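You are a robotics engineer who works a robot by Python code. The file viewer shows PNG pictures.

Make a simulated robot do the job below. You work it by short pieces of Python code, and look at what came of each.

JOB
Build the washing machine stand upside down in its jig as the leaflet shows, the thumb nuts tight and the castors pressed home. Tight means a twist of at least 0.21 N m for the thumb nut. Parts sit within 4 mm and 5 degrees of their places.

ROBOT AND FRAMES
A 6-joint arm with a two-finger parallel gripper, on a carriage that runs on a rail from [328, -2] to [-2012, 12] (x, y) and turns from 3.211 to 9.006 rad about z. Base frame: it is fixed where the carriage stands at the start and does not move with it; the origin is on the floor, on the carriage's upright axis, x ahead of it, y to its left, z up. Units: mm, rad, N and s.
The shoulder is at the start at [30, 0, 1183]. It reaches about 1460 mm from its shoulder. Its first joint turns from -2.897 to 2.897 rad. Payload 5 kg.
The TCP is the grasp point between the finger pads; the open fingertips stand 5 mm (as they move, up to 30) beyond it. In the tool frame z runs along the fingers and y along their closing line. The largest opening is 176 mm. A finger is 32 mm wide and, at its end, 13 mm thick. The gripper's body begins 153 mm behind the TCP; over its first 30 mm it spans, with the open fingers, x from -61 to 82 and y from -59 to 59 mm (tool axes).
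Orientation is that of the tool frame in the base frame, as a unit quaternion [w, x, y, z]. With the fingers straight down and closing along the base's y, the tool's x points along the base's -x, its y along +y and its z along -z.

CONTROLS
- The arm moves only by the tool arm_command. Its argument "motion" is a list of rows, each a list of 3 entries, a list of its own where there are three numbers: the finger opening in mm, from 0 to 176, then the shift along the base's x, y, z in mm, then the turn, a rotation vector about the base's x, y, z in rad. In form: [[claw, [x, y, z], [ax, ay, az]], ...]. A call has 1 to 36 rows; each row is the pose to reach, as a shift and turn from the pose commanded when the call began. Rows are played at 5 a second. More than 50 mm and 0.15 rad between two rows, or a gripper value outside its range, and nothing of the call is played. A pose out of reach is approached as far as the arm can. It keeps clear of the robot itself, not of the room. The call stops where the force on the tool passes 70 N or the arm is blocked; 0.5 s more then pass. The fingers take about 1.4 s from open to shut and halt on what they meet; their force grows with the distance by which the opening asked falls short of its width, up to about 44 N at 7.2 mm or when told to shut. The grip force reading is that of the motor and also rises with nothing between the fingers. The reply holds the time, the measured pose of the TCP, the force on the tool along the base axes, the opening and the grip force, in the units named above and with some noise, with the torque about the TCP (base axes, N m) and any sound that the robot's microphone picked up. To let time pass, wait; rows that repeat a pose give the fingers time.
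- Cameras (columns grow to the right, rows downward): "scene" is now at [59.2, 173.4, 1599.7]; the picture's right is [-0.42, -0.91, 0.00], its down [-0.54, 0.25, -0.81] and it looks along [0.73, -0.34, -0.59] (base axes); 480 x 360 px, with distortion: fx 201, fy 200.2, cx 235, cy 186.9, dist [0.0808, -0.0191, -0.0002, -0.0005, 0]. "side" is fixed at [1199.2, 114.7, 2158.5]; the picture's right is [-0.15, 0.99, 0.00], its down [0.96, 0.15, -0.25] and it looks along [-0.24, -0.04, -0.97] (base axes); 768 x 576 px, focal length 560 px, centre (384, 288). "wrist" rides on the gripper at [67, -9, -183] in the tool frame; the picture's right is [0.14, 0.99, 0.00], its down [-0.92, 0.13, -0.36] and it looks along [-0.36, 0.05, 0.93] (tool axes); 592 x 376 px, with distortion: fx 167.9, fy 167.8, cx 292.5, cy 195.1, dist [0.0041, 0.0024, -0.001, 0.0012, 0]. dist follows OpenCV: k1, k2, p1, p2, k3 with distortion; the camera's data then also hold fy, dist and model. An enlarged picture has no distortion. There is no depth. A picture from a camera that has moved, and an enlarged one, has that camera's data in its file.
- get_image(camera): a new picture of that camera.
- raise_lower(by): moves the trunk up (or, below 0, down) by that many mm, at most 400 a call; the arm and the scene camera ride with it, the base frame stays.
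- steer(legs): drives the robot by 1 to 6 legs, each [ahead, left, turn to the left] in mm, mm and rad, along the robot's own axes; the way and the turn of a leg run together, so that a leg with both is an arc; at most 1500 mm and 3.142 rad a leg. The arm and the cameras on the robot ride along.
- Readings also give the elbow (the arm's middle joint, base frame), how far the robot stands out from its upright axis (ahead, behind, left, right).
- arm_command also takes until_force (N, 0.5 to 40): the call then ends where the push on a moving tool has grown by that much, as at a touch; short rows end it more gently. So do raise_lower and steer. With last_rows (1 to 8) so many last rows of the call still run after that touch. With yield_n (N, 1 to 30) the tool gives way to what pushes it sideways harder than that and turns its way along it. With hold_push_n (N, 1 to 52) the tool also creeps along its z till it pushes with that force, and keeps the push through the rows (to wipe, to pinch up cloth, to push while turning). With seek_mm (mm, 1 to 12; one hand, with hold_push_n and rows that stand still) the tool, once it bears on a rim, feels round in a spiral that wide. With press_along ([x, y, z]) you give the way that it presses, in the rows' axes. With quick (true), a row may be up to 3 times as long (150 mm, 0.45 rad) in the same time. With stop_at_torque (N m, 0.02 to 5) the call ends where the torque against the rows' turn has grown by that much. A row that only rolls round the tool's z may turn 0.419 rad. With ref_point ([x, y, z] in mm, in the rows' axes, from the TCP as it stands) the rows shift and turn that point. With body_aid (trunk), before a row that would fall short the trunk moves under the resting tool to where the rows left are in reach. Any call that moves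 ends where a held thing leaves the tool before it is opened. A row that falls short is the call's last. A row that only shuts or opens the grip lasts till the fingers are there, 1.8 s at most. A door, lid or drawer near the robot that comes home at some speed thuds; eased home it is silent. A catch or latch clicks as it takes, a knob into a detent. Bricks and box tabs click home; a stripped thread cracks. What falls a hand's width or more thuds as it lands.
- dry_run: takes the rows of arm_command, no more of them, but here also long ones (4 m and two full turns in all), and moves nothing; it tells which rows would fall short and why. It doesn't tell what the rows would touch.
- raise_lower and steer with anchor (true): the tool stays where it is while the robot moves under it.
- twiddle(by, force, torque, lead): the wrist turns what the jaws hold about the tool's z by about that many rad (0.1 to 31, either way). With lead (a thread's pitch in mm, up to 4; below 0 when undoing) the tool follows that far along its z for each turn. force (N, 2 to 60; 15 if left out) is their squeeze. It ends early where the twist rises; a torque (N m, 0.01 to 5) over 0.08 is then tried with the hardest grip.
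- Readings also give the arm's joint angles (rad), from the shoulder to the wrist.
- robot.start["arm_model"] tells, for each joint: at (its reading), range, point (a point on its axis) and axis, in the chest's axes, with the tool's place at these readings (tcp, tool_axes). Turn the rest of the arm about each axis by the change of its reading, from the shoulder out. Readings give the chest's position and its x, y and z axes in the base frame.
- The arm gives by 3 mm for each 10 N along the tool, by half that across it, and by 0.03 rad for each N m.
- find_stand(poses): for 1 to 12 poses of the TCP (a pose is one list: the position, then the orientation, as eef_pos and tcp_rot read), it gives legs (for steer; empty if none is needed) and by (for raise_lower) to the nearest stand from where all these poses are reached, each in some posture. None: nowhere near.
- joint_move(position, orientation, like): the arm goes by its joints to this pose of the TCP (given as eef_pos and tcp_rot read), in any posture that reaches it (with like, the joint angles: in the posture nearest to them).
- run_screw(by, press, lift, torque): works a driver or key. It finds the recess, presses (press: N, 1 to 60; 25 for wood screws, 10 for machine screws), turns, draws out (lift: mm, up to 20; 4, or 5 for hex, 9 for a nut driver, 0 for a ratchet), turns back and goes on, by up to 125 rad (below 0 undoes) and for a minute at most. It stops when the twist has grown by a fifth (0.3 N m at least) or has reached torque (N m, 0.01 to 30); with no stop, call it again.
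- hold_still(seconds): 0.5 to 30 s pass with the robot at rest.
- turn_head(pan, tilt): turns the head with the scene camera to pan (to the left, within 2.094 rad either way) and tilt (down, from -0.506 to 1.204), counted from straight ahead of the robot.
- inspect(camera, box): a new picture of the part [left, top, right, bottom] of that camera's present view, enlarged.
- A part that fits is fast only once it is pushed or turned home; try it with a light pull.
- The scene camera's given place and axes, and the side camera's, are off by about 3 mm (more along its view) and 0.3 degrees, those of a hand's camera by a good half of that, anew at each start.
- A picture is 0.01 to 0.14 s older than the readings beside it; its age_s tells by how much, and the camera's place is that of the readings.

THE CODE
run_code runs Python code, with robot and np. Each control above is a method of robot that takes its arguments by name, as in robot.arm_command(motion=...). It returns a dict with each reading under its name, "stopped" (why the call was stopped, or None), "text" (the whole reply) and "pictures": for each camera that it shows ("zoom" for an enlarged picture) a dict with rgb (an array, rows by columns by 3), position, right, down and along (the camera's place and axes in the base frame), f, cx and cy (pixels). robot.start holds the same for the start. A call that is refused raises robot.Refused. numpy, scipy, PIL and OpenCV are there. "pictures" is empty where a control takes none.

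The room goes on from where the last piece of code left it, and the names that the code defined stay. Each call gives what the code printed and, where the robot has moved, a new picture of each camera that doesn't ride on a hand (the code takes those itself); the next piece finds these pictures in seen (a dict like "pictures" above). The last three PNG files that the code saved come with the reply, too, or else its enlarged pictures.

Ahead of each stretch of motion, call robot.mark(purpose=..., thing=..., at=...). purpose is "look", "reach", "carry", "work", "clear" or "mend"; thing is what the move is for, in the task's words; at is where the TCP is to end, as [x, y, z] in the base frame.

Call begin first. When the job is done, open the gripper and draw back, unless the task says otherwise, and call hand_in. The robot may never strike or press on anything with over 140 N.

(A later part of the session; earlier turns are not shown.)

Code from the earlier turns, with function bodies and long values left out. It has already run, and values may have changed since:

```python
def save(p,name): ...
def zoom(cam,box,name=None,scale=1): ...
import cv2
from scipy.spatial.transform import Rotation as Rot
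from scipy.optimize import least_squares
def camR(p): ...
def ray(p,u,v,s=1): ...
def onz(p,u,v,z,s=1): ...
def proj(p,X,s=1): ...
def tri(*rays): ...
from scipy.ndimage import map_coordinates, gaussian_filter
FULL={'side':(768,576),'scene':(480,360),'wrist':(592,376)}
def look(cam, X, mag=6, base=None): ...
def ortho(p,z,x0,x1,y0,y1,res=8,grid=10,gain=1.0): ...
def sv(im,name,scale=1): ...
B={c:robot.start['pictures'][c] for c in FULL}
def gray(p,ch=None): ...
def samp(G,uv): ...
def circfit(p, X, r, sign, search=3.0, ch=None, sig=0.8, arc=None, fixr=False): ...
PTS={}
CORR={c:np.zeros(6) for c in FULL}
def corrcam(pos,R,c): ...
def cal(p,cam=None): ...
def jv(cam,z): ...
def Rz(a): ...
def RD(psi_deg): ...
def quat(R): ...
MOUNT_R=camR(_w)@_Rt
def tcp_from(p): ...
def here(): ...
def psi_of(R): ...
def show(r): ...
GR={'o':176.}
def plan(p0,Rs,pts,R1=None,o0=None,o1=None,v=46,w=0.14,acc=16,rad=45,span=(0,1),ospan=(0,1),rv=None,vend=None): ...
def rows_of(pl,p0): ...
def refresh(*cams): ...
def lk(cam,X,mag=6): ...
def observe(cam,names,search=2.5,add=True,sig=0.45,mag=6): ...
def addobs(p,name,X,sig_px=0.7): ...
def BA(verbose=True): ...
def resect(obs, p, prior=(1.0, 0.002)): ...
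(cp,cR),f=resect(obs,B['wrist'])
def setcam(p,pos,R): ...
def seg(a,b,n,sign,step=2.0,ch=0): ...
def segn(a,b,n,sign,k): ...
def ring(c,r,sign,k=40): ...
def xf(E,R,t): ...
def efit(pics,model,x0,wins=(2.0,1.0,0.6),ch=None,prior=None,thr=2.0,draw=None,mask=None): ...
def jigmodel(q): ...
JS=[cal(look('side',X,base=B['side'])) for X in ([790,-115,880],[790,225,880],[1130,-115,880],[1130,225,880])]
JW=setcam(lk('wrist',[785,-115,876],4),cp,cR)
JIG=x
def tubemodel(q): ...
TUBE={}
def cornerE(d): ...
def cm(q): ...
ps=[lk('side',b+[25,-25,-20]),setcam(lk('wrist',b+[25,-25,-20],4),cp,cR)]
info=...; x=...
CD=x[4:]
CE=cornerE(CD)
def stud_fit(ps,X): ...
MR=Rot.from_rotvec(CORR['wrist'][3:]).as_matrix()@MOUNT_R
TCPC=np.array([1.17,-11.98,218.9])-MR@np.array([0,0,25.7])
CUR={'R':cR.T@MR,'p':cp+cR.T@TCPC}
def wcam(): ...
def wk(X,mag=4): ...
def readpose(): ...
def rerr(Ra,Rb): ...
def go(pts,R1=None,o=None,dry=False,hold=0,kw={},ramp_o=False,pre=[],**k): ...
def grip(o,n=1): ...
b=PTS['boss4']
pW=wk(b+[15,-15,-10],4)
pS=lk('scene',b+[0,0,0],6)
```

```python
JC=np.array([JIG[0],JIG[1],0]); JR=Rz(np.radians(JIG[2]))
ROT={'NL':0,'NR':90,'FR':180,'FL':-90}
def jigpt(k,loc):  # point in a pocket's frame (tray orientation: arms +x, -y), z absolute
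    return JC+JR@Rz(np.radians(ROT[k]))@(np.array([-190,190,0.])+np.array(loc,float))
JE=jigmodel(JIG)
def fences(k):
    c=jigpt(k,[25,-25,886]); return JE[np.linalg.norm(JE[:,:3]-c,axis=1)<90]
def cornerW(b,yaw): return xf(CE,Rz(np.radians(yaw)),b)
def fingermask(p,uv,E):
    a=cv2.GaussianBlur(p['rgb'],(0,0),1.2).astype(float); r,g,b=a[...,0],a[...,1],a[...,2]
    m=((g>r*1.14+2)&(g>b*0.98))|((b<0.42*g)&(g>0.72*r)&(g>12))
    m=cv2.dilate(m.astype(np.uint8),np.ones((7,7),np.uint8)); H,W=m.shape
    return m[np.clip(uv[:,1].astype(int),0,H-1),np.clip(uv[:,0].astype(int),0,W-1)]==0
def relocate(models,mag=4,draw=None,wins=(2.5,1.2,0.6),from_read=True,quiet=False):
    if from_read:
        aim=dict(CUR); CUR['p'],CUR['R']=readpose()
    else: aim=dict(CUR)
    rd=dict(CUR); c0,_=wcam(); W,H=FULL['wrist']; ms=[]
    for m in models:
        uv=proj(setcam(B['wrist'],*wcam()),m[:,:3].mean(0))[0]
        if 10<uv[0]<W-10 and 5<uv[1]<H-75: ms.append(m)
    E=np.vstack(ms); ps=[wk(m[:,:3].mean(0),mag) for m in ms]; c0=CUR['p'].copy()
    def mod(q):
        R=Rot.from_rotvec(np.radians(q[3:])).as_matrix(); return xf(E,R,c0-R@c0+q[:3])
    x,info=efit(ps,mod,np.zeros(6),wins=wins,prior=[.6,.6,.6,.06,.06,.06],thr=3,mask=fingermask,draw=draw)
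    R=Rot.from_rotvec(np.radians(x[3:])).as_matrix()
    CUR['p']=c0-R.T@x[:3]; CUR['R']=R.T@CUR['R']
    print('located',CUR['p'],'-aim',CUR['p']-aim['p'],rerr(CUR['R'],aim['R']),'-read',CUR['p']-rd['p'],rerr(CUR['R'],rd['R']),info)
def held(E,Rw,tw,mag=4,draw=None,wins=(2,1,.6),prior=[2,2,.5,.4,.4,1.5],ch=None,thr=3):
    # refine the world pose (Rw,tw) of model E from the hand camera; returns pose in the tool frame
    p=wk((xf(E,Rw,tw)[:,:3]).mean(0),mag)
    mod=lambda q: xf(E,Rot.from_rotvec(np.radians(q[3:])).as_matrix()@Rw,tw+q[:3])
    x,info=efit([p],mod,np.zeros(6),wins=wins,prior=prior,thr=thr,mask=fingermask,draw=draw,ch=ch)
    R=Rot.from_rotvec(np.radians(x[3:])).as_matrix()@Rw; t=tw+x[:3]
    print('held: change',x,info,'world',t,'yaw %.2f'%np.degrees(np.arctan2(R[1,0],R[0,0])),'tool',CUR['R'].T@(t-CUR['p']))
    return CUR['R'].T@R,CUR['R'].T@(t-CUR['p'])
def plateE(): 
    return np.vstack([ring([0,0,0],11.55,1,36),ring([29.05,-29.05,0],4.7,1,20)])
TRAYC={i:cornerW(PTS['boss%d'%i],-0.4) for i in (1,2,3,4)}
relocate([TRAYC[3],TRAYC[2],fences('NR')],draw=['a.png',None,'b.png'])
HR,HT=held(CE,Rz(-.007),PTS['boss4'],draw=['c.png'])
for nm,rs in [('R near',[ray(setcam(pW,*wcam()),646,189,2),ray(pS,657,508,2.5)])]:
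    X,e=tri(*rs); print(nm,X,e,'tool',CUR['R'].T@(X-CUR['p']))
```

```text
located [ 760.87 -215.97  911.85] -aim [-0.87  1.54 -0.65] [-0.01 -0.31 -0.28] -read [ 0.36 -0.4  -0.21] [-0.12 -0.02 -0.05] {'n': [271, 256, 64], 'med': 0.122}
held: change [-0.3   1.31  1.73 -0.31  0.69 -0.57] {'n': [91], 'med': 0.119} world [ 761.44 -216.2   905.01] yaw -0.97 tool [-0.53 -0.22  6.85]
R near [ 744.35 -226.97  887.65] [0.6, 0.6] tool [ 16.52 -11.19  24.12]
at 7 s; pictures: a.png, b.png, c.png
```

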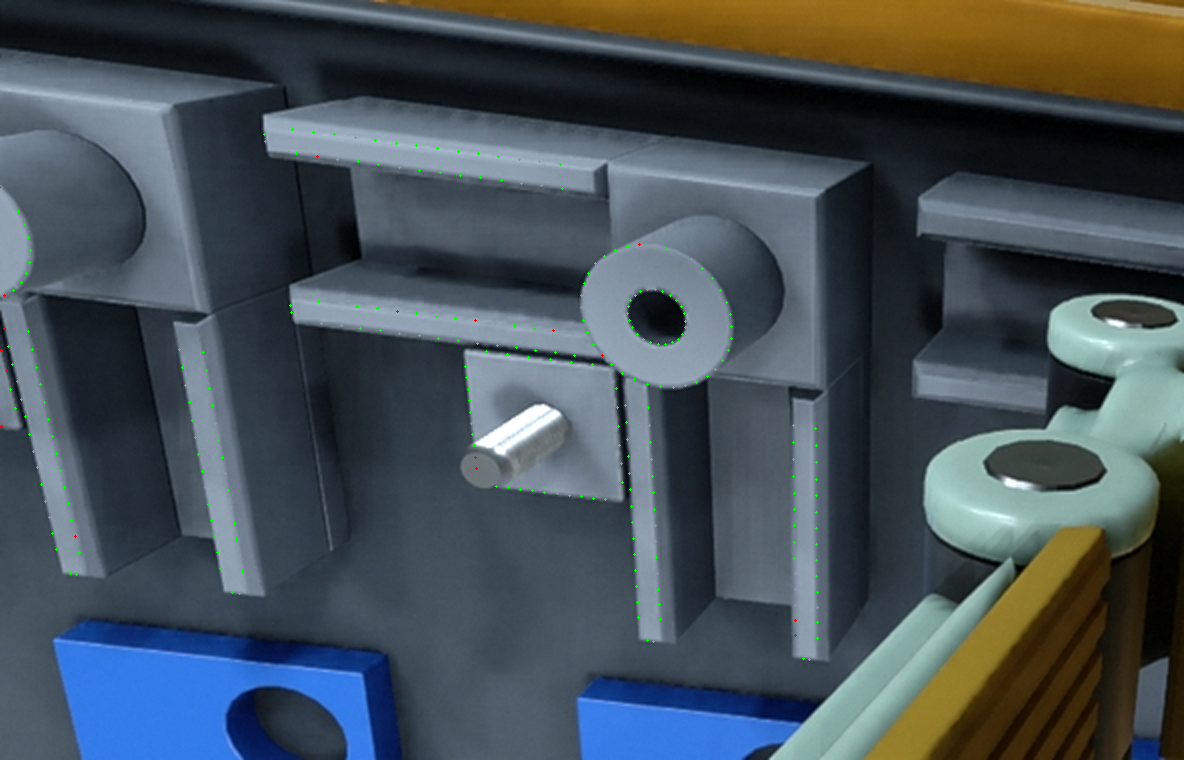

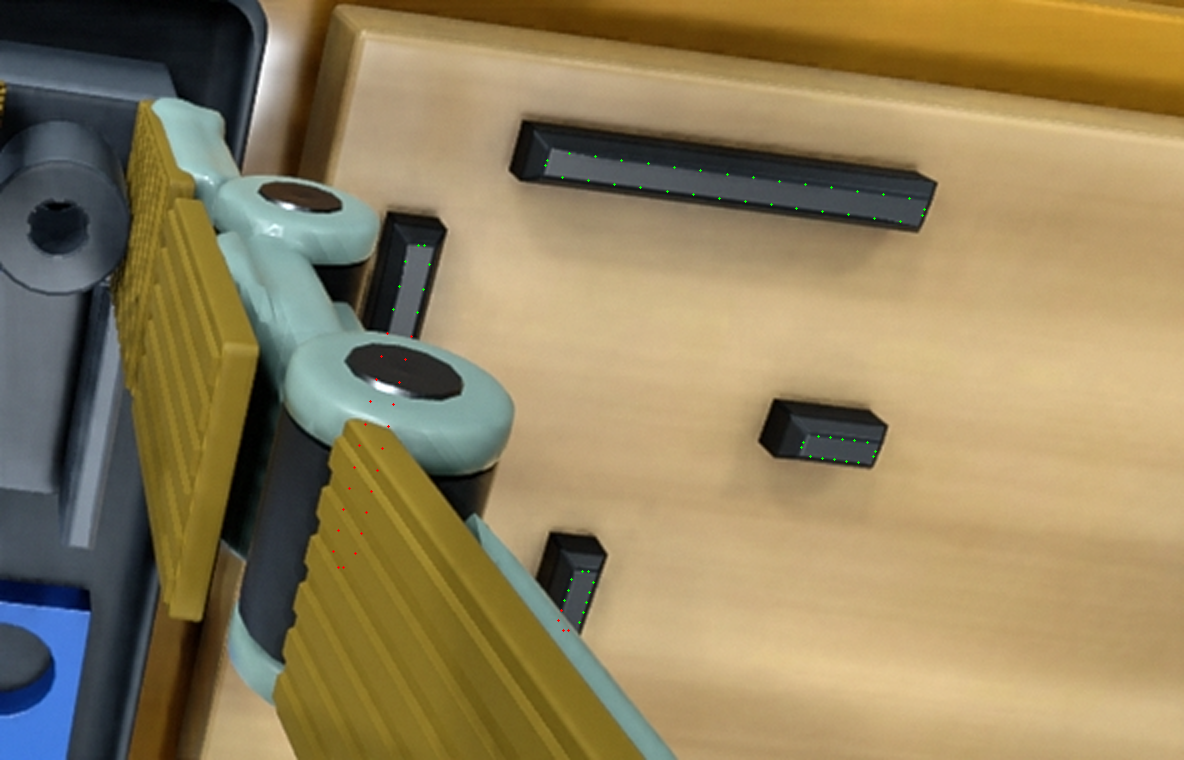

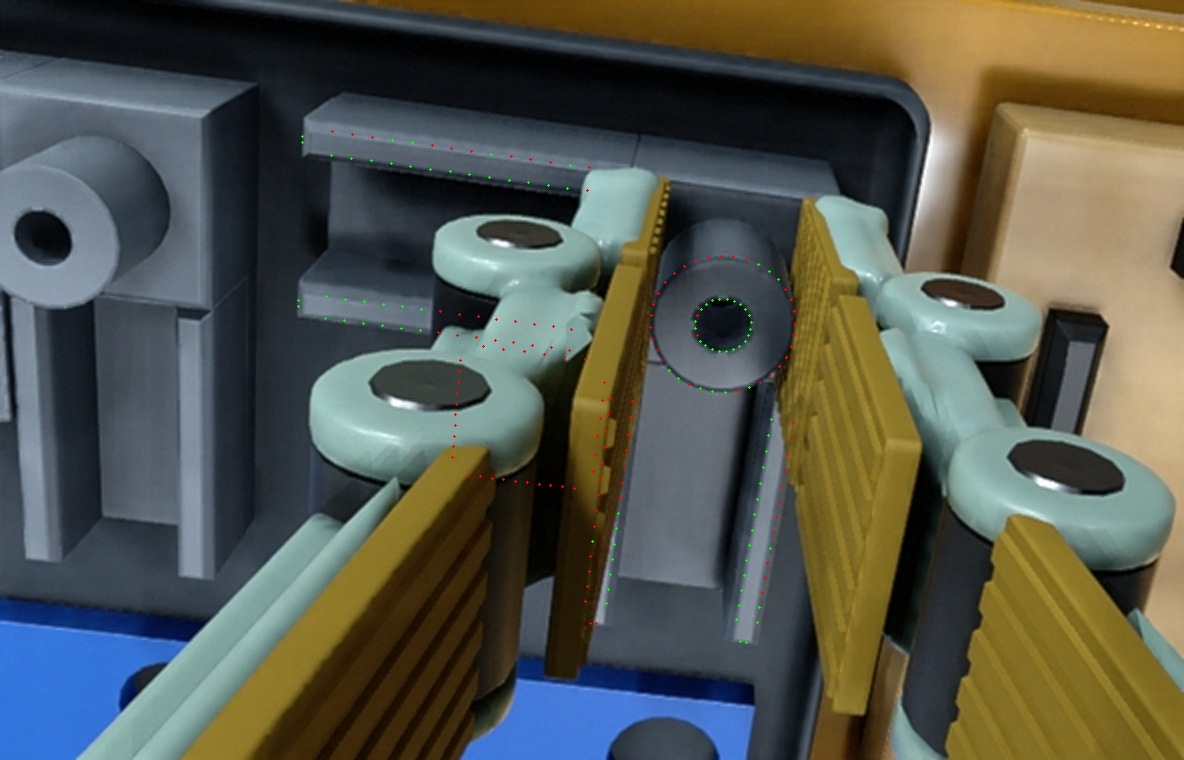

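```python
HR,HT=held(CE,Rz(-.007),PTS['boss4']+[0,1.2,0],prior=[2,2,.02,.01,.01,1.5])
def tool_for(Rw,tw):  # tool pose that puts the held thing at (Rw,tw)
    R=Rw@HR.T; return tw-R@HT,R
def yawR(k): return Rz(np.radians(JIG[2]+ROT[k]))
tp,tR=tool_for(yawR('NL'),jigpt('NL',[0,0,903.3+33]))
print(tp,psi_of(tR))
robot.mark(purpose='carry',thing='corner piece',at=(tp-[0,0,14]).round().tolist())
p0=CUR['p']
r=go([[p0[0],p0[1],975],[tp[0],tp[1],980],tp],tR,span=(.15,.85))
print(r['joint angles'])
relocate([fences('NL'),fences('NR'),fences('FL')],draw=['a.png'])
HR2,HT2=held(CE,CUR['R']@HR,CUR['p']+CUR['R']@HT,prior=[2,2,.1,.05,.05,1.5],draw=['b.png'])
print('target',jigpt('NL',[0,0,0]))
refresh('scene'); sv(lk('scene',jigpt('NL',[20,-20,900]))['rgb'],'c.png',2.5)
```

```text
held: change [-0.07  0.04  0.   -0.   -0.   -0.46] {'n': [97], 'med': 0.181} world [ 761.67 -216.27  903.28] yaw -0.86 tool [-0.76 -0.28  8.57]
[771.22 246.69 944.87] -0.21606794001068436
t 10.8 pos [769.7, 243.6, 946.4] psi -0.3 z [-0.002, 0.002, -1.0] F [0.4, -0.9, -1.1] T [0.08, -0.03, -0.02] open 22.2 grip 43.3 stopped None
   | joints allow a turn about the tool's z of: [2.443, -3.491]
   rows 15 read-aim [-0.63 -1.03  1.37] [0.08 0.38 0.06]
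[-0.471, 0.536, 0.0, 2.33, 0.009, 0.278, 0.466]
located [772.04 245.29 946.55] -aim [ 0.81 -1.41  1.68] [-0.01  0.39  0.03] -read [ 1.44 -0.38  0.3 ] [-0.09  0.02 -0.04] {'n': [31, 45], 'med': 0.096}
held: change [ 0.53  0.14 -1.46  0.32  0.01 -0.2 ] {'n': [95], 'med': 0.091} world [773.32 245.13 936.52] yaw -0.57 tool [-1.29 -0.14 10.03]
target [772.03 246.41   0.  ]
at 11 s; pictures: scene, side, a.png, b.png, c.png
```

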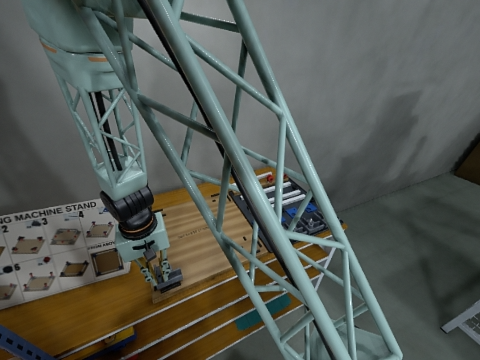

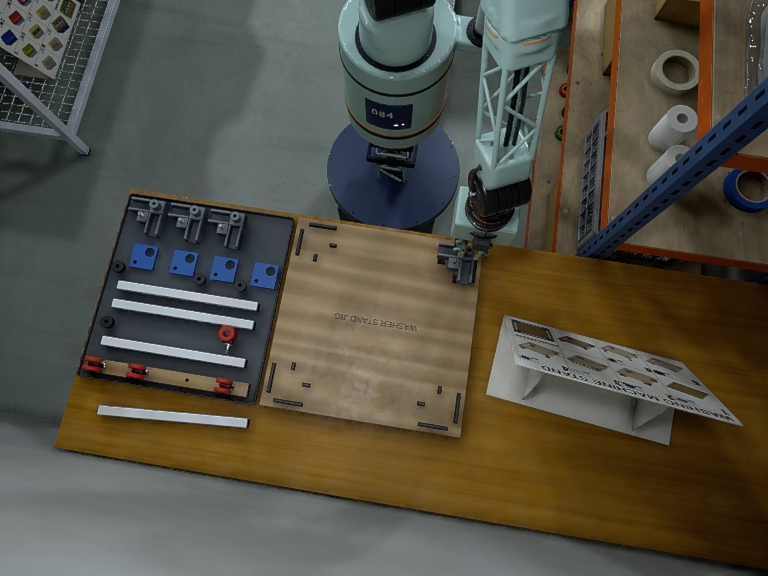

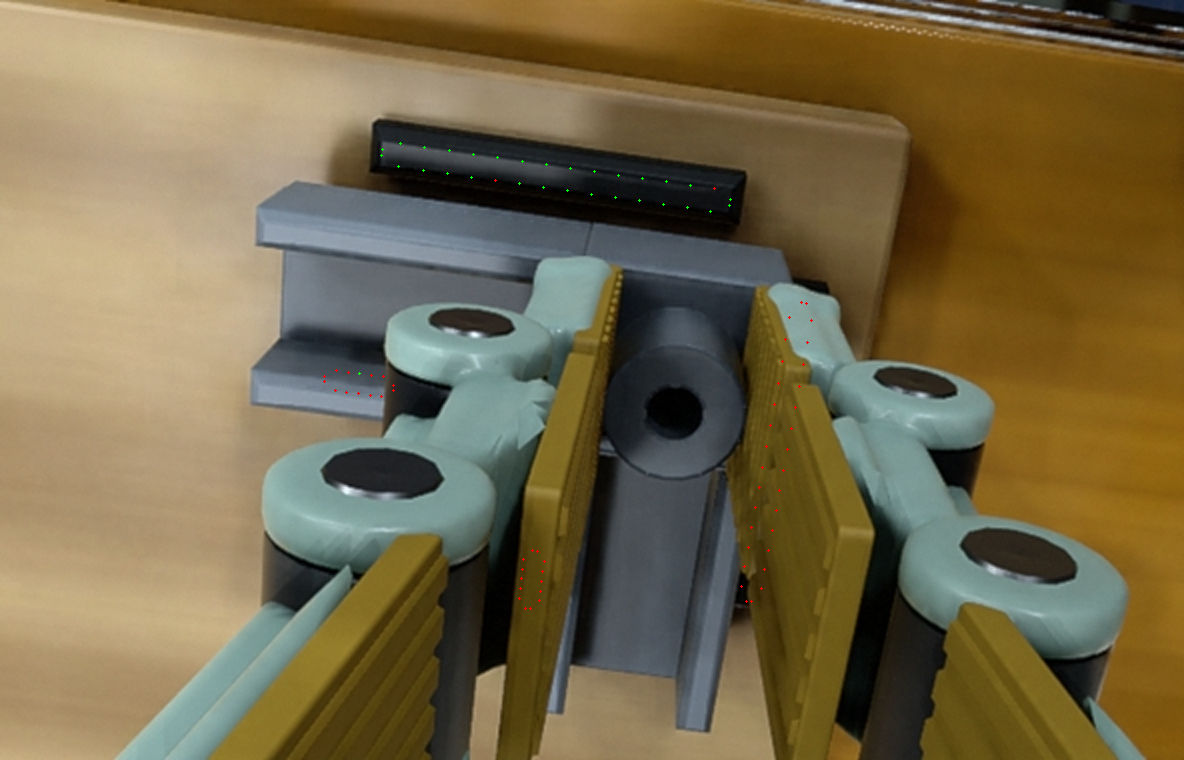

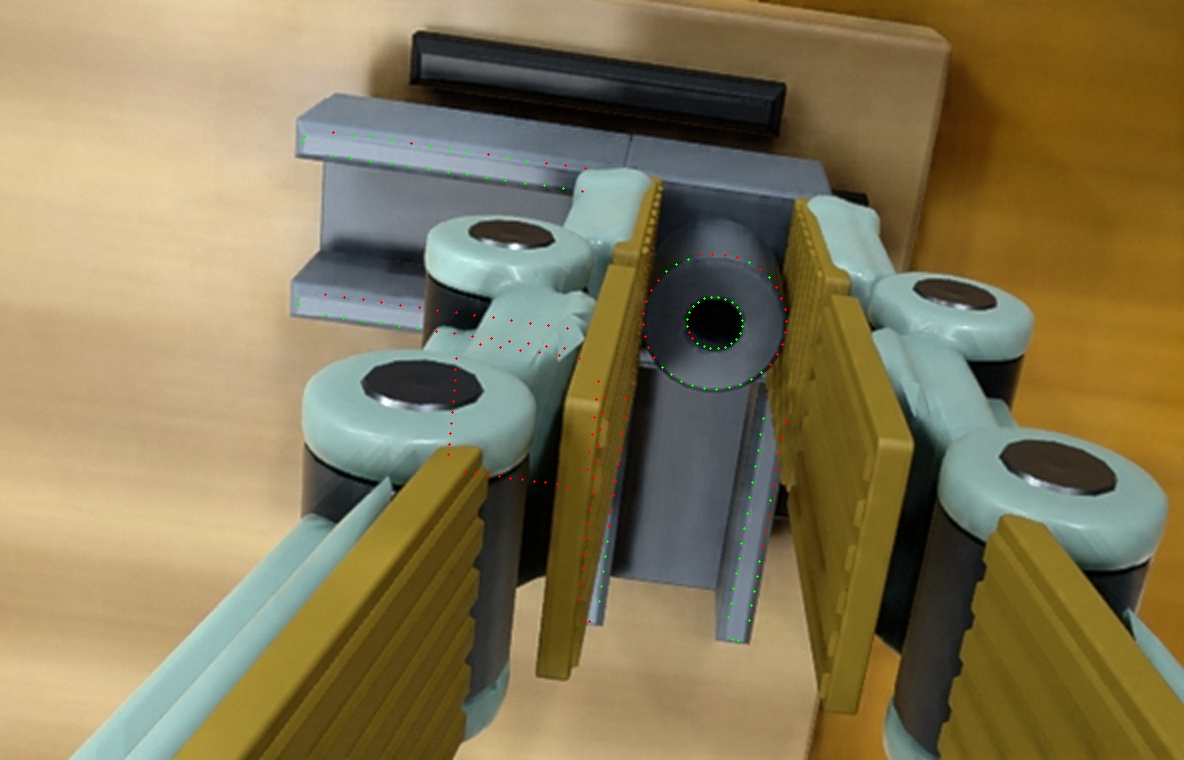

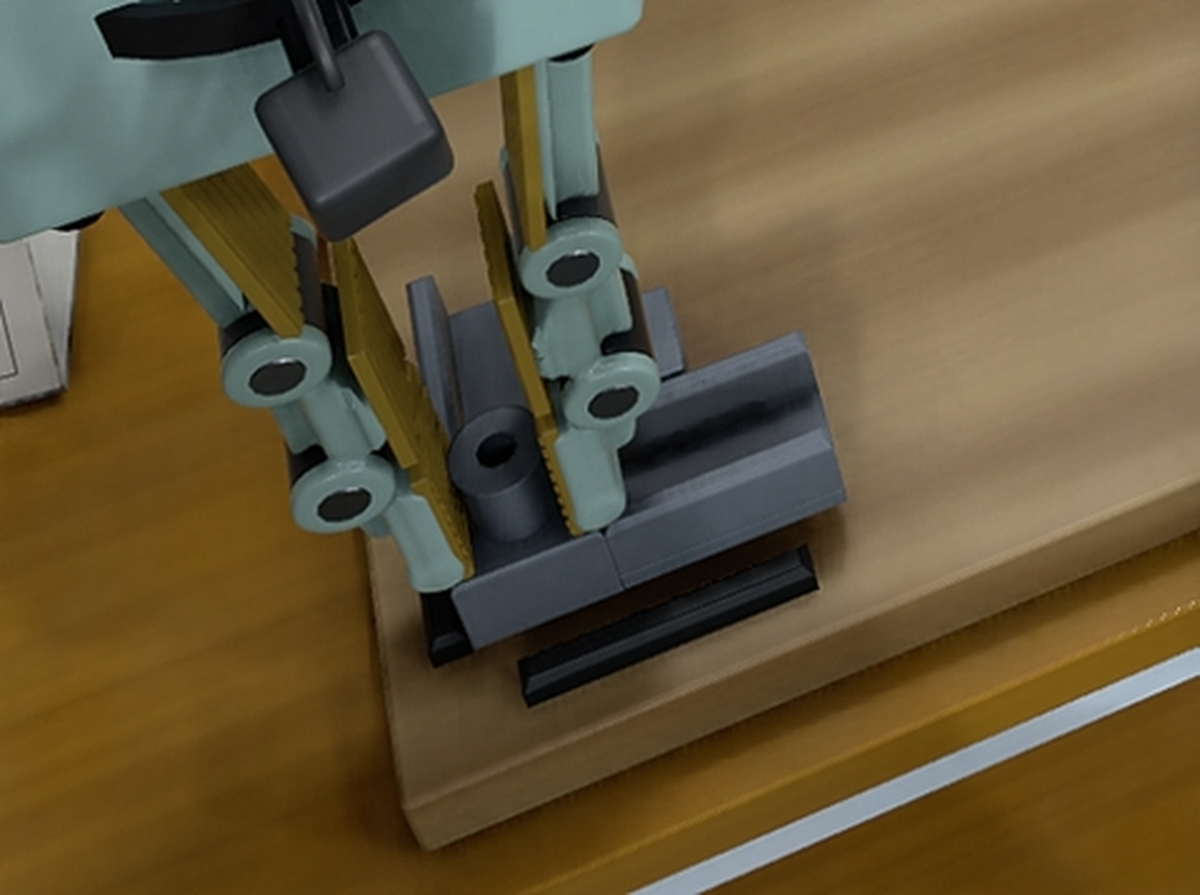

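```python
import inspect as _i
def efit(pics,model,x0,wins=(2.0,1.0,0.6),ch=None,prior=None,thr=2.0,draw=None,mask=None):
    x=np.array(x0,float); x0=x.copy(); Gs=[gaussian_filter(gray(p,ch),0.7) for p in pics]
    for w in wins:
        M=[]; E=model(x)
        for p,G in zip(pics,Gs):
            s=np.arange(-w,w+1e-6,0.05); P=E[:,None,:3]+E[:,None,3:6]*s[None,:,None]
            f=lambda Q: samp(G,proj(p,Q.reshape(-1,3))).reshape(Q.shape[:-1])
            d=f(P+E[:,None,3:6]*.25)-f(P-E[:,None,3:6]*.25); sg=E[:,9:10]; d=np.where(sg==0,np.abs(d),d*sg)
            k=d.argmax(1); uv=proj(p,P[np.arange(len(E)),k]); H,W=G.shape
            ok=(k>0)&(k<len(s)-1)&(d.max(1)>thr)&(uv[:,0]>3)&(uv[:,0]<W-4)&(uv[:,1]>3)&(uv[:,1]<H-4)
            if mask is not None: ok&=mask(p,uv,E)
            t=proj(p,E[:,:3]+E[:,6:9])-proj(p,E[:,:3]); t/=np.linalg.norm(t,axis=1)[:,None]; m=np.stack([-t[:,1],t[:,0]],1)
            sc=np.linalg.norm(E[:,:3]-p['position'],axis=1)/p['f']
            M.append((ok,uv,m,sc))
        fs=max(0.12,w/5)
        def dat(q):
            E=model(q); return np.concatenate([(((proj(p,E[:,:3])-uv)*m).sum(1)*sc)[ok] for p,(ok,uv,m,sc) in zip(pics,M)])
        def res(q):
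            r=dat(q); r=np.sign(r)*fs*np.sqrt(np.log1p((r/fs)**2))
            return r if prior is None else np.r_[r,(q-x0)/np.array(prior)*0.25]
        f=least_squares(res,x,x_scale='jac'); x=f.x
    info=dict(n=[int(m[0].sum()) for m in M],med=round(float(np.median(np.abs(dat(x)))),3))
    if draw:
        for p,(ok,uv,m,sc),nm in zip(pics,M,draw):
            if not nm: continue
            im=cv2.resize(np.clip(p['rgb']*1.4,0,255).astype(np.uint8),None,fx=2,fy=2,interpolation=cv2.INTER_CUBIC)
            for (u,v),o in zip(proj(p,model(x)[:,:3],2),ok): cv2.circle(im,(int(round(u)),int(round(v))),1,(0,255,0) if o else (255,0,0),-1)
            sv(im,nm)
    return x,info
HR,HT=held(CE,CUR['R']@HR,CUR['p']+CUR['R']@HT,prior=[2,2,.05,.05,.05,1.5])
def lower(tp,tR,over=3,force=5,step=4,first=3,o=None,kw={}):
    # straight down onto tp (expected touch), sideways correction in the first row
    p0,Rs=CUR['p'],CUR['R']; d=np.array(tp,float)-p0; rv=Rot.from_matrix(tR@Rs.T).as_rotvec(); o=GR['o'] if o is None else o
    zs=list(np.arange(-first,d[2]-over,-step))+[d[2]-over]
    rows=[[o,[float(d[0]),float(d[1]),float(z)],rv.tolist()] for z in zs]
    r=robot.arm_command(motion=rows,until_force=force,**kw); show(r); GR['o']=o
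    CUR['p'],CUR['R']=readpose(); print('   read',CUR['p'],'- expected',CUR['p']-tp,rerr(CUR['R'],tR)); return r
tp,tR=tool_for(yawR('NL'),jigpt('NL',[0,0,921.6]))
r=lower(tp,tR)
relocate([fences('NL'),fences('NR'),fences('FL')])
held(CE,CUR['R']@HR,CUR['p']+CUR['R']@HT,prior=[2,2,.05,.05,.05,1.5],draw=['b.png'])
refresh('scene'); sv(lk('scene',jigpt('NL',[20,-20,900]))['rgb'],'c.png',2.5)
```

```text
held: change [ 0.06  0.1  -0.    0.    0.01 -0.2 ] {'n': [89], 'med': 0.176} world [772.85 245.1  937.97] yaw -0.57 tool [-0.82 -0.19  8.58]
t 12.4 pos [770.0, 245.7, 931.2] psi 0.2 z [0.006, -0.004, -1.0] F [0.1, -0.5, -0.7] T [0.03, 0.02, -0.04] open 22.2 grip 42.9 stopped stopped in row 5: the force on the tool changed by as much as was asked; the commanded pose now lies on the row's line, as far along as the tool got
   | joints allow a turn about the tool's z of: [2.443, -3.491]
   | stopped in row 5: the force on the tool changed by as much as was asked; the commanded pose now lies on the row's line, as far along as the tool got
   read [769.33 247.38 930.87] - expected [-1.83  0.79  0.7 ] [-0.27 -0.12  0.24]
located [770.7  247.19 932.58] -aim [ 1.37 -0.19  1.71] [-0.07 -0.    0.02] -read [ 1.37 -0.19  1.71] [-0.07 -0.    0.02] {'n': [40, 33], 'med': 0.13}
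held: change [ 0.01  0.05 -0.    0.    0.   -0.05] {'n': [94], 'med': 0.16} world [771.59 247.   924.01] yaw -0.18 tool [-0.83 -0.13  8.58]
at 12 s; pictures: scene, side, b.png, c.png
```

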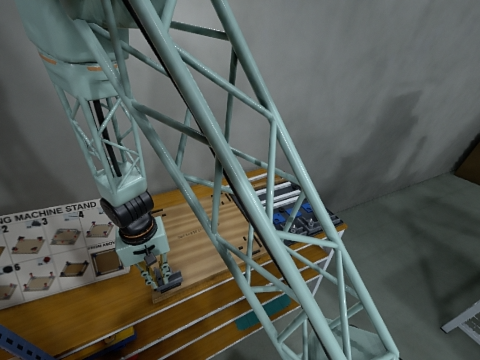

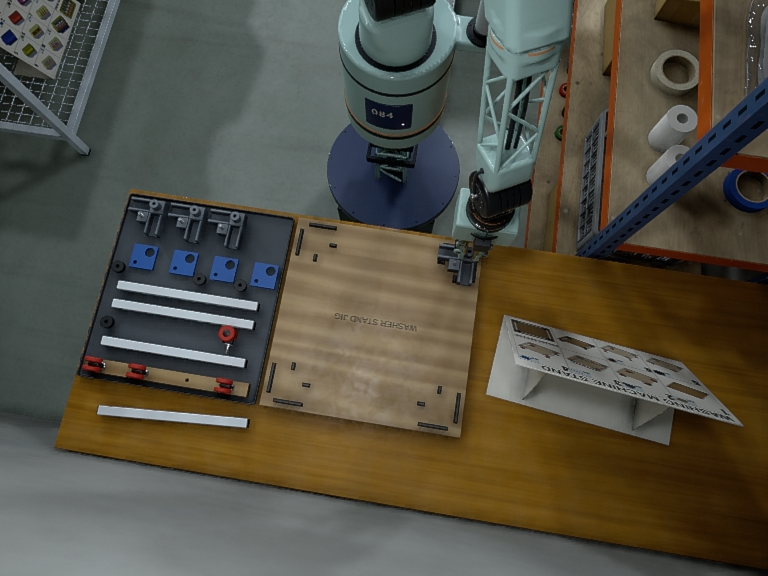

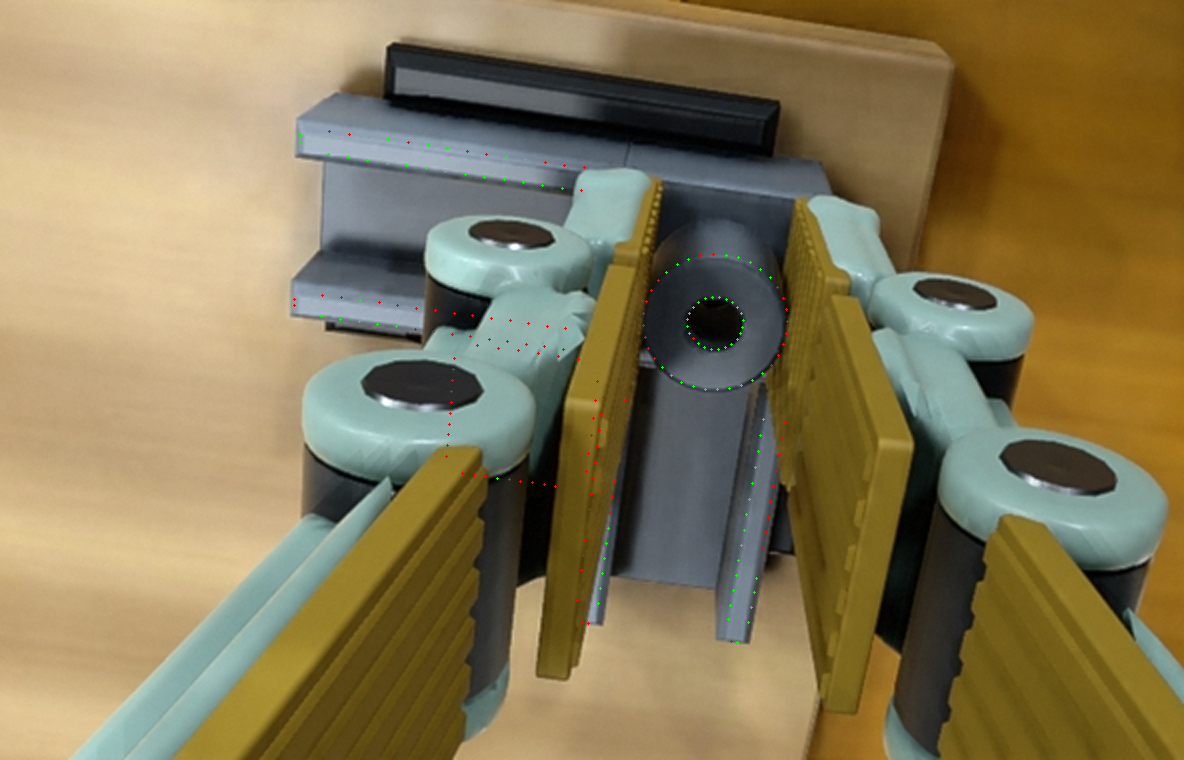

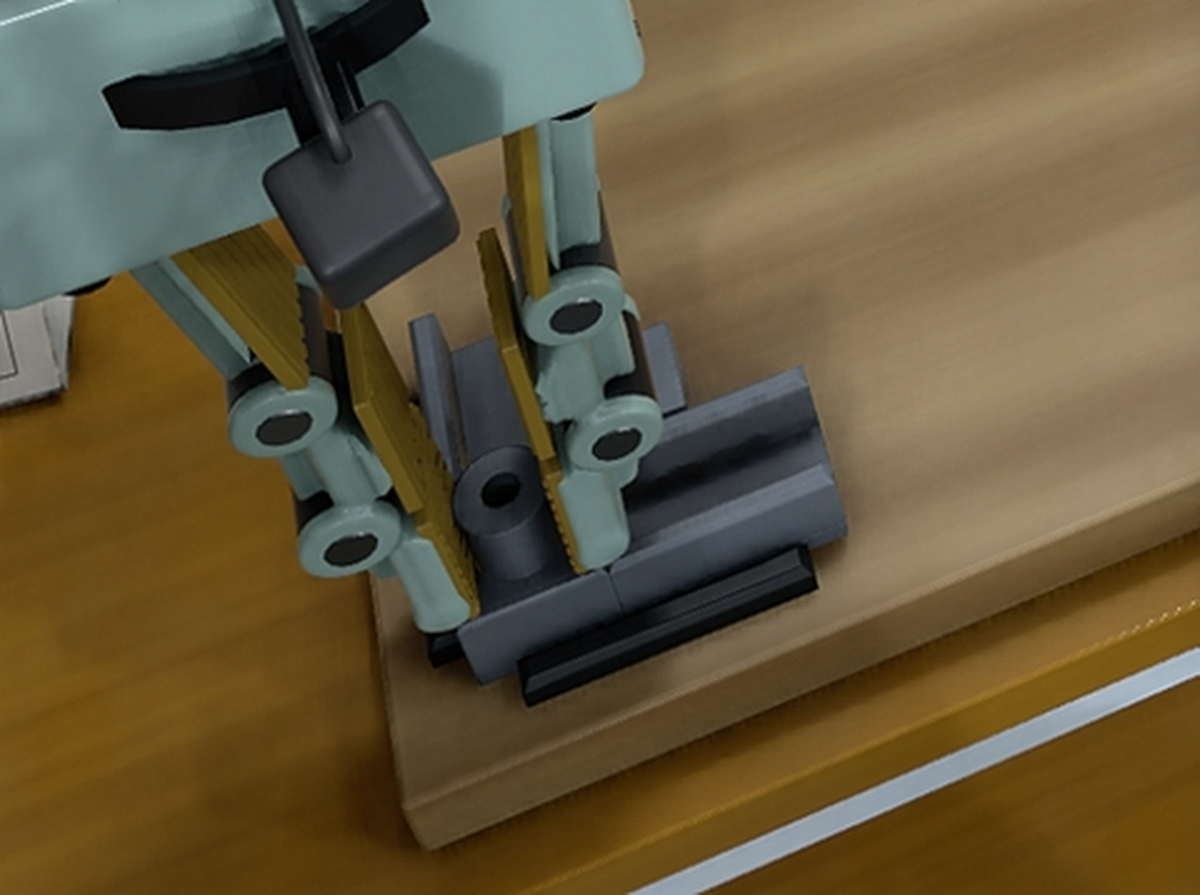

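```python
def release(o,up,thing):
    robot.mark(purpose='clear',thing=thing,at=(CUR['p']+[0,0,up]).round().tolist())
    grip(o)
def fit_corner(k,z=922,cams=('side',),draw=None):
    b=jigpt(k,[0,0,z]); ps=[lk(c,jigpt(k,[25,-25,z-20])) for c in cams]
    x,info=efit(ps,lambda q:xf(CE,Rz(np.radians(q[3])),q[:3]),list(b)+[JIG[2]+ROT[k]],wins=(2,1,.6),prior=[3,3,3 if len(cams)>1 else .02,2],thr=3,draw=draw,mask=fingermask)
    print(k,'at',x,'off',x[:2]-b[:2],'yaw off %.2f'%(x[3]-JIG[2]-ROT[k]),info); return x
release(38,45,'corner piece')
b=PTS['boss3']; p0=CUR['p']
robot.mark(purpose='reach',thing='corner piece',at=[b[0],b[1],912])
go([[p0[0],p0[1],990],[b[0],b[1],975],[b[0],b[1],911.5]],RD(-0.4),span=(.15,.85))
grip(13)
refresh()
relocate([TRAYC[1],TRAYC[2],fences('NR')])
HR,HT=held(CE,Rz(-.007),PTS['boss3'],prior=[2,2,.02,.01,.01,1.5],wins=(3,1.5,.7),draw=['b.png'])
CP={}
CP['NL']=fit_corner('NL',cams=('side','scene'),draw=['a.png'])
```

```text
t 13.0 pos [770.0, 245.7, 931.2] psi 0.2 z [0.006, -0.004, -1.0] F [-1.1, 0.1, 0.9] T [0.01, 0.02, 0.02] open 37.8 grip 0.3 stopped None
   | mean force: [0.06, -0.04, -0.11]
   | joints allow a turn about the tool's z of: [2.443, -3.491]
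t 16.7 pos [757.7, -317.5, 910.0] psi -0.6 z [0.0, 0.008, -1.0] F [-0.4, -0.3, -0.7] T [-0.01, 0.0, 0.0] open 37.8 grip 0.1 stopped None
   | joints allow a turn about the tool's z of: [3.665, -2.443]
   rows 17 read-aim [-2.26  0.67 -1.12] [ 0.48 -0.07 -0.16]
t 17.4 pos [757.7, -317.4, 910.2] psi -0.6 z [0.002, 0.006, -1.0] F [0.1, 0.4, 0.5] T [0.02, 0.0, 0.03] open 21.8 grip 35.4 stopped None
   | mean force: [-0.02, 0.29, 0.62]
   | joints allow a turn about the tool's z of: [3.665, -2.443]
located [ 759.11 -316.34  910.84] -aim [-1.95  1.16 -0.66] [ 0.29 -0.12 -0.14] -read [ 0.5   0.34 -0.65] [-0.04 -0.02  0.01] {'n': [250, 262, 90], 'med': 0.136}
held: change [-0.07  1.23 -0.    0.    0.   -0.78] {'n': [101], 'med': 0.159} world [ 760.99 -316.26  903.3 ] yaw -1.18 tool [-1.86  0.06  7.55]
NL at [771.89 246.86 923.04  -0.51] off [-0.14  0.45] yaw off -0.11 {'n': [199, 172], 'med': 0.194}
at 17 s; pictures: scene, side, b.png, a.png
```

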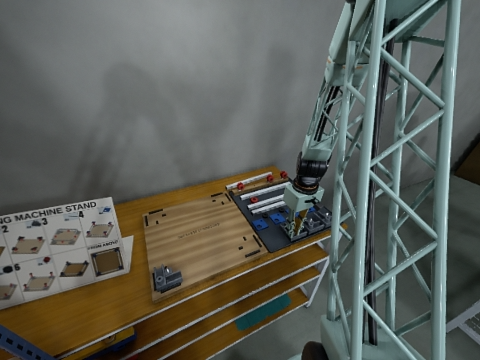

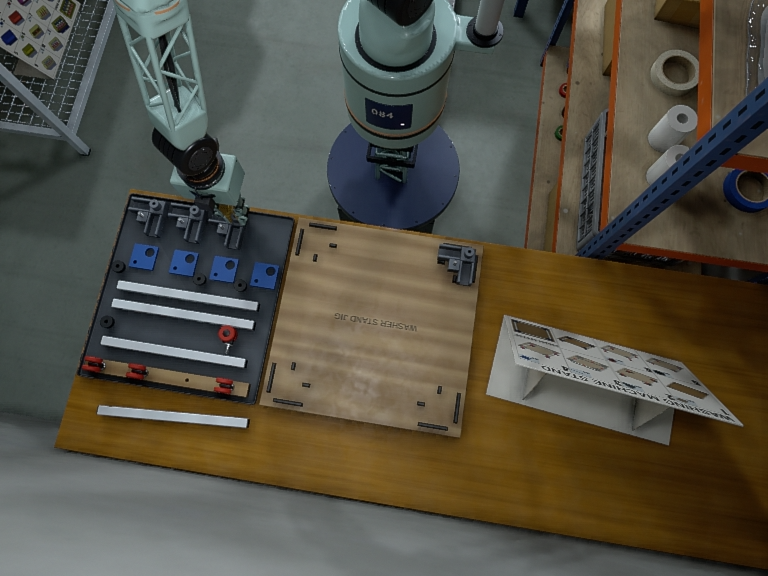

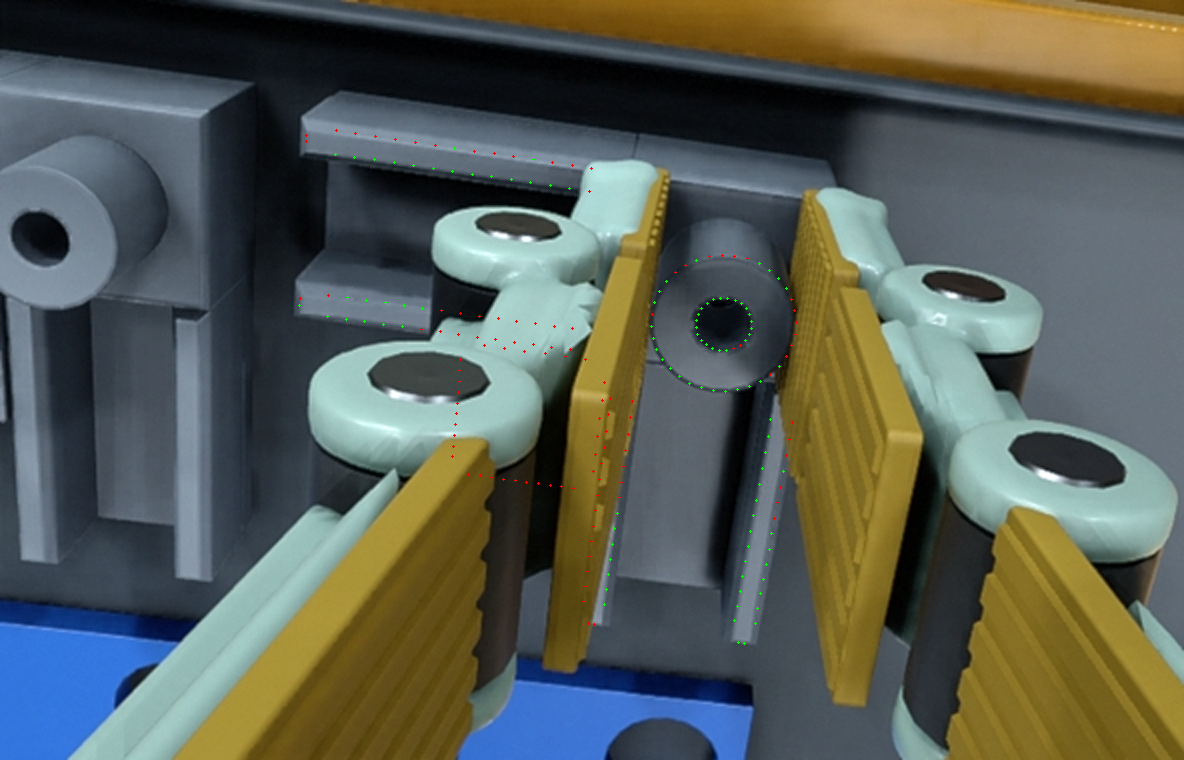

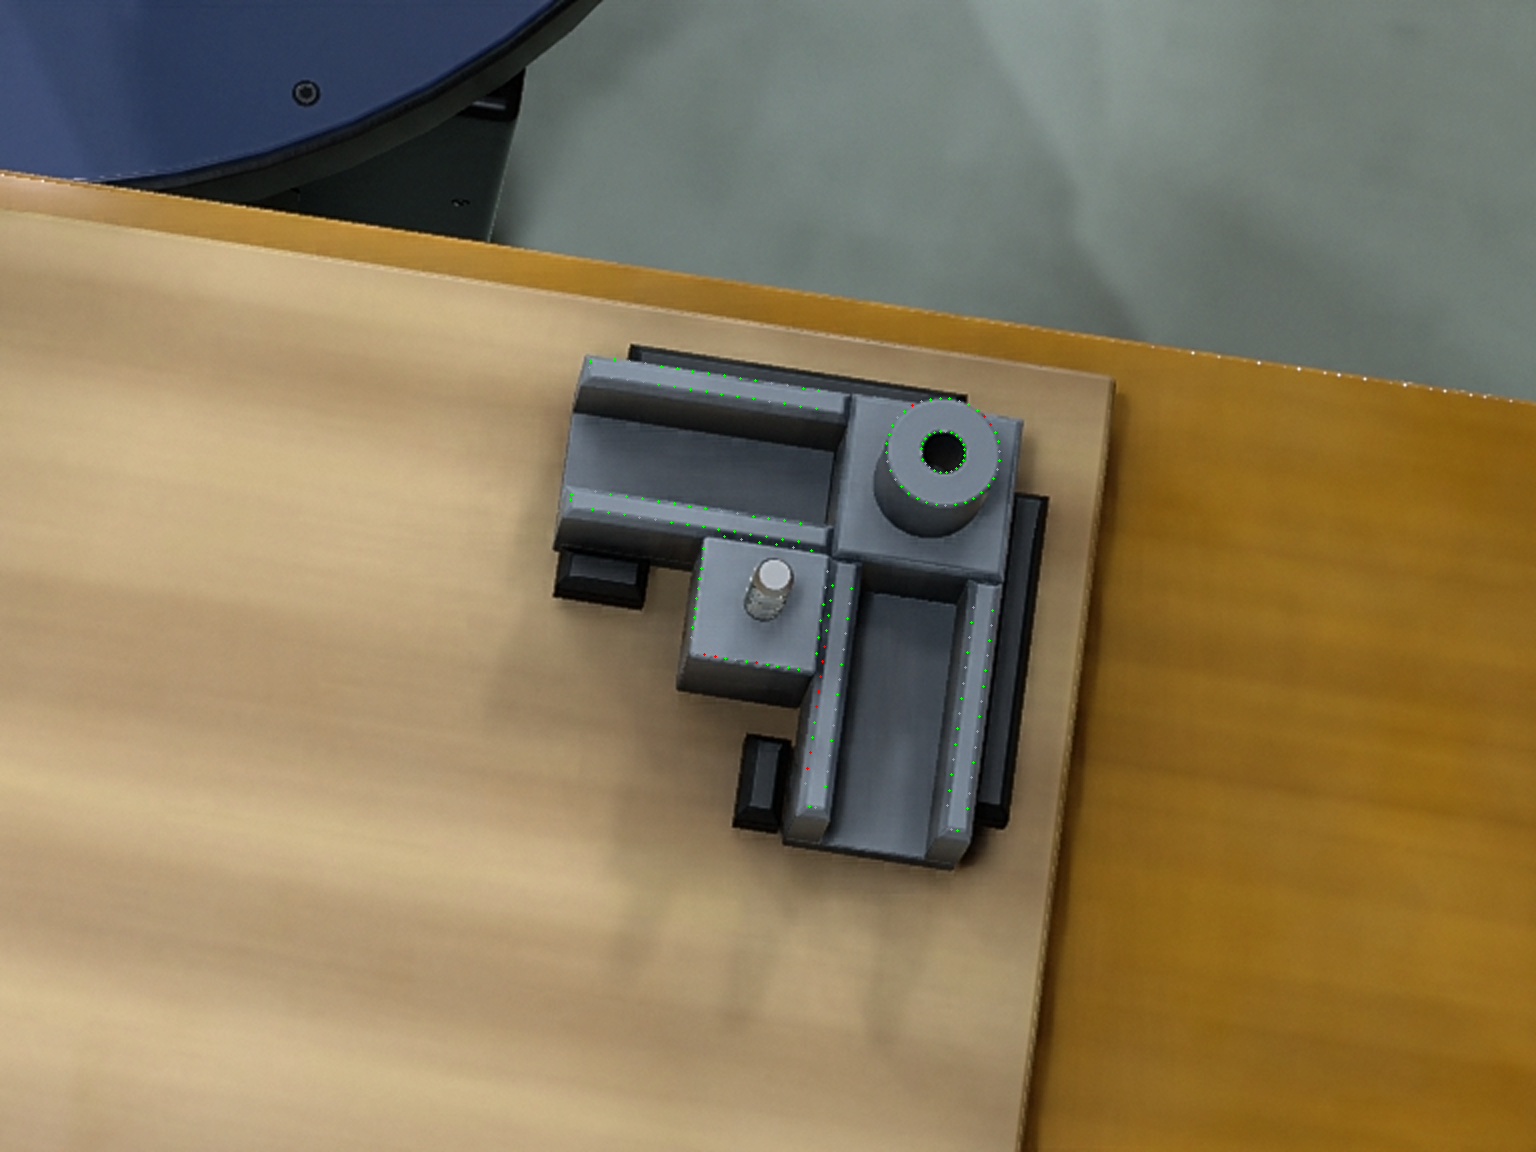

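```python
CMD={'p':CUR['p']-np.array([-1.3,0.9,-0.6]),'R':Rot.from_rotvec(np.radians([-0.05,0.07,0])).as_matrix()@CUR['R']}
LOG=[]
def base(k):
    return CMD['p']+k*(CUR['p']-CMD['p']), Rot.from_rotvec(k*Rot.from_matrix(CUR['R']@CMD['R'].T).as_rotvec()).as_matrix()@CMD['R']
def after(r,d,rv,p0):
    CMD['p']=CMD['p']+d; CMD['R']=Rot.from_rotvec(rv).as_matrix()@CMD['R']
    pr,Rr=readpose(); pr=0.5*pr+0.5*(np.array(r['eef_pos'])+[0.6,1.0,0.5]); CUR['p'],CUR['R']=pr,Rr
    print('   read',pr,'-cmd',pr-CMD['p'],rerr(Rr,CMD['R']))
def go(pts,R1=None,o=None,dry=False,hold=0,kw={},ramp_o=False,k=0,**a):
    p0,Rs=base(k); o=GR['o'] if o is None else o
    pl=plan(p0,Rs,pts,R1,GR['o'] if ramp_o else None,o,**a); rows=rows_of(pl,p0); rows+=[rows[-1]]*hold
    if dry:
        print(len(rows),robot.dry_run(motion=rows[:36])['text']); return
    assert len(rows)<=36,len(rows)
    r=robot.arm_command(motion=rows,**kw); GR['o']=o; show(r)
    after(r,np.array(rows[-1][1]),np.array(rows[-1][2]),p0)
    if r['stopped'] or np.linalg.norm(CUR['p']-CMD['p'])>6: CMD.update(p=CUR['p'].copy(),R=CUR['R']); print('   CMD reset'); raise RuntimeError('move ended early')
    return r
def lower(tp,tR,over=3,force=5,step=4,first=3,o=None,kw={},k=0.5):
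    p0,Rs=base(k); d=np.array(tp,float)-p0; rv=Rot.from_matrix(tR@Rs.T).as_rotvec(); o=GR['o'] if o is None else o
    zs=list(np.arange(-first,d[2]-over,-step))+[d[2]-over]
    rows=[[o,[float(d[0]),float(d[1]),float(z)],rv.tolist()] for z in zs]
    r=robot.arm_command(motion=rows,until_force=force,**kw); show(r); GR['o']=o
    after(r,np.array(rows[-1][1]),rv,p0)
    if r['stopped']: CMD['p'][2]=CUR['p'][2]
    print('   - expected',CUR['p']-tp); return r
def loc(models,tag='',**a):
    relocate(models,from_read=False,**a); e=CUR['p']-CMD['p']; er=rerr(CUR['R'],CMD['R']); LOG.append((tag,CMD['p'].copy(),psi_of(CMD['R']),e,er)); print('   located - cmd',e,er)
def show(r):
    q=r['tcp_rot']; R=Rot.from_quat([q[1],q[2],q[3],q[0]]).as_matrix()
    print('t',r['clock'],'pos',r['eef_pos'],'psi %.1f'%psi_of(R),'F',r['contact_force'],'T',r['wrist_torque'],'open',r['opening'],'grip',r['grip_force'])
    for l in r['text'].split('\n'):
        if not any(l.startswith(k) for k in('clock','eef_pos','tcp_rot','contact_force','wrist_torque','opening','grip_force','joint angles','elbow','trunk travel','robot x','stands out','chest ','head pan','joints allow')): print('   |',l)
PLACED={'NL':cornerW(CP['NL'][:3],CP['NL'][3])}
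def carry_corner(k,zc=975,**a):
    tp,tR=tool_for(yawR(k),jigpt(k,[0,0,937.5]))
    robot.mark(purpose='carry',thing='corner piece',at=(tp-[0,0,14]).round().tolist())
    p0=CMD['p']
    return go([[p0[0],p0[1],zc],[tp[0],tp[1],zc],tp],tR,**a)
r=carry_corner('NR',zc=985,span=(.18,.88))
loc([fences('NR'),TRAYC[2],TRAYC[1],fences('FR'),PLACED['NL']],'hover',draw=['a.png'])
HR,HT=held(CE,CUR['R']@HR,CUR['p']+CUR['R']@HT,prior=[2,2,.05,.05,.05,1.5],draw=['b.png'])
print('target',jigpt('NR',[0,0,0]))
```

```text
t 21.0 pos [771.0, -134.7, 942.8] psi 90.0 F [-0.1, 0.2, -0.6] T [0.01, 0.05, -0.04] open 21.8 grip 35.0
   read [ 770.71 -134.74  943.58] -cmd [ 1.21  0.72 -1.47] [-0.01  0.29 -0.22]
located [ 770.84 -133.8   944.  ] -aim [0.13 0.94 0.42] [ 0.01 -0.   -0.04] -read [0.13 0.94 0.42] [ 0.01 -0.   -0.04] {'n': [39, 45], 'med': 0.117}
   located - cmd [ 1.35  1.66 -1.05] [ 0.    0.29 -0.26]
held: change [-0.48 -0.26 -0.   -0.    0.    0.34] {'n': [69], 'med': 0.205} world [ 770.23 -132.18  936.45] yaw 89.68 tool [-1.6   0.53  7.55]
target [ 769.39 -133.58    0.  ]
at 21 s; pictures: scene, side, a.png, b.png
```

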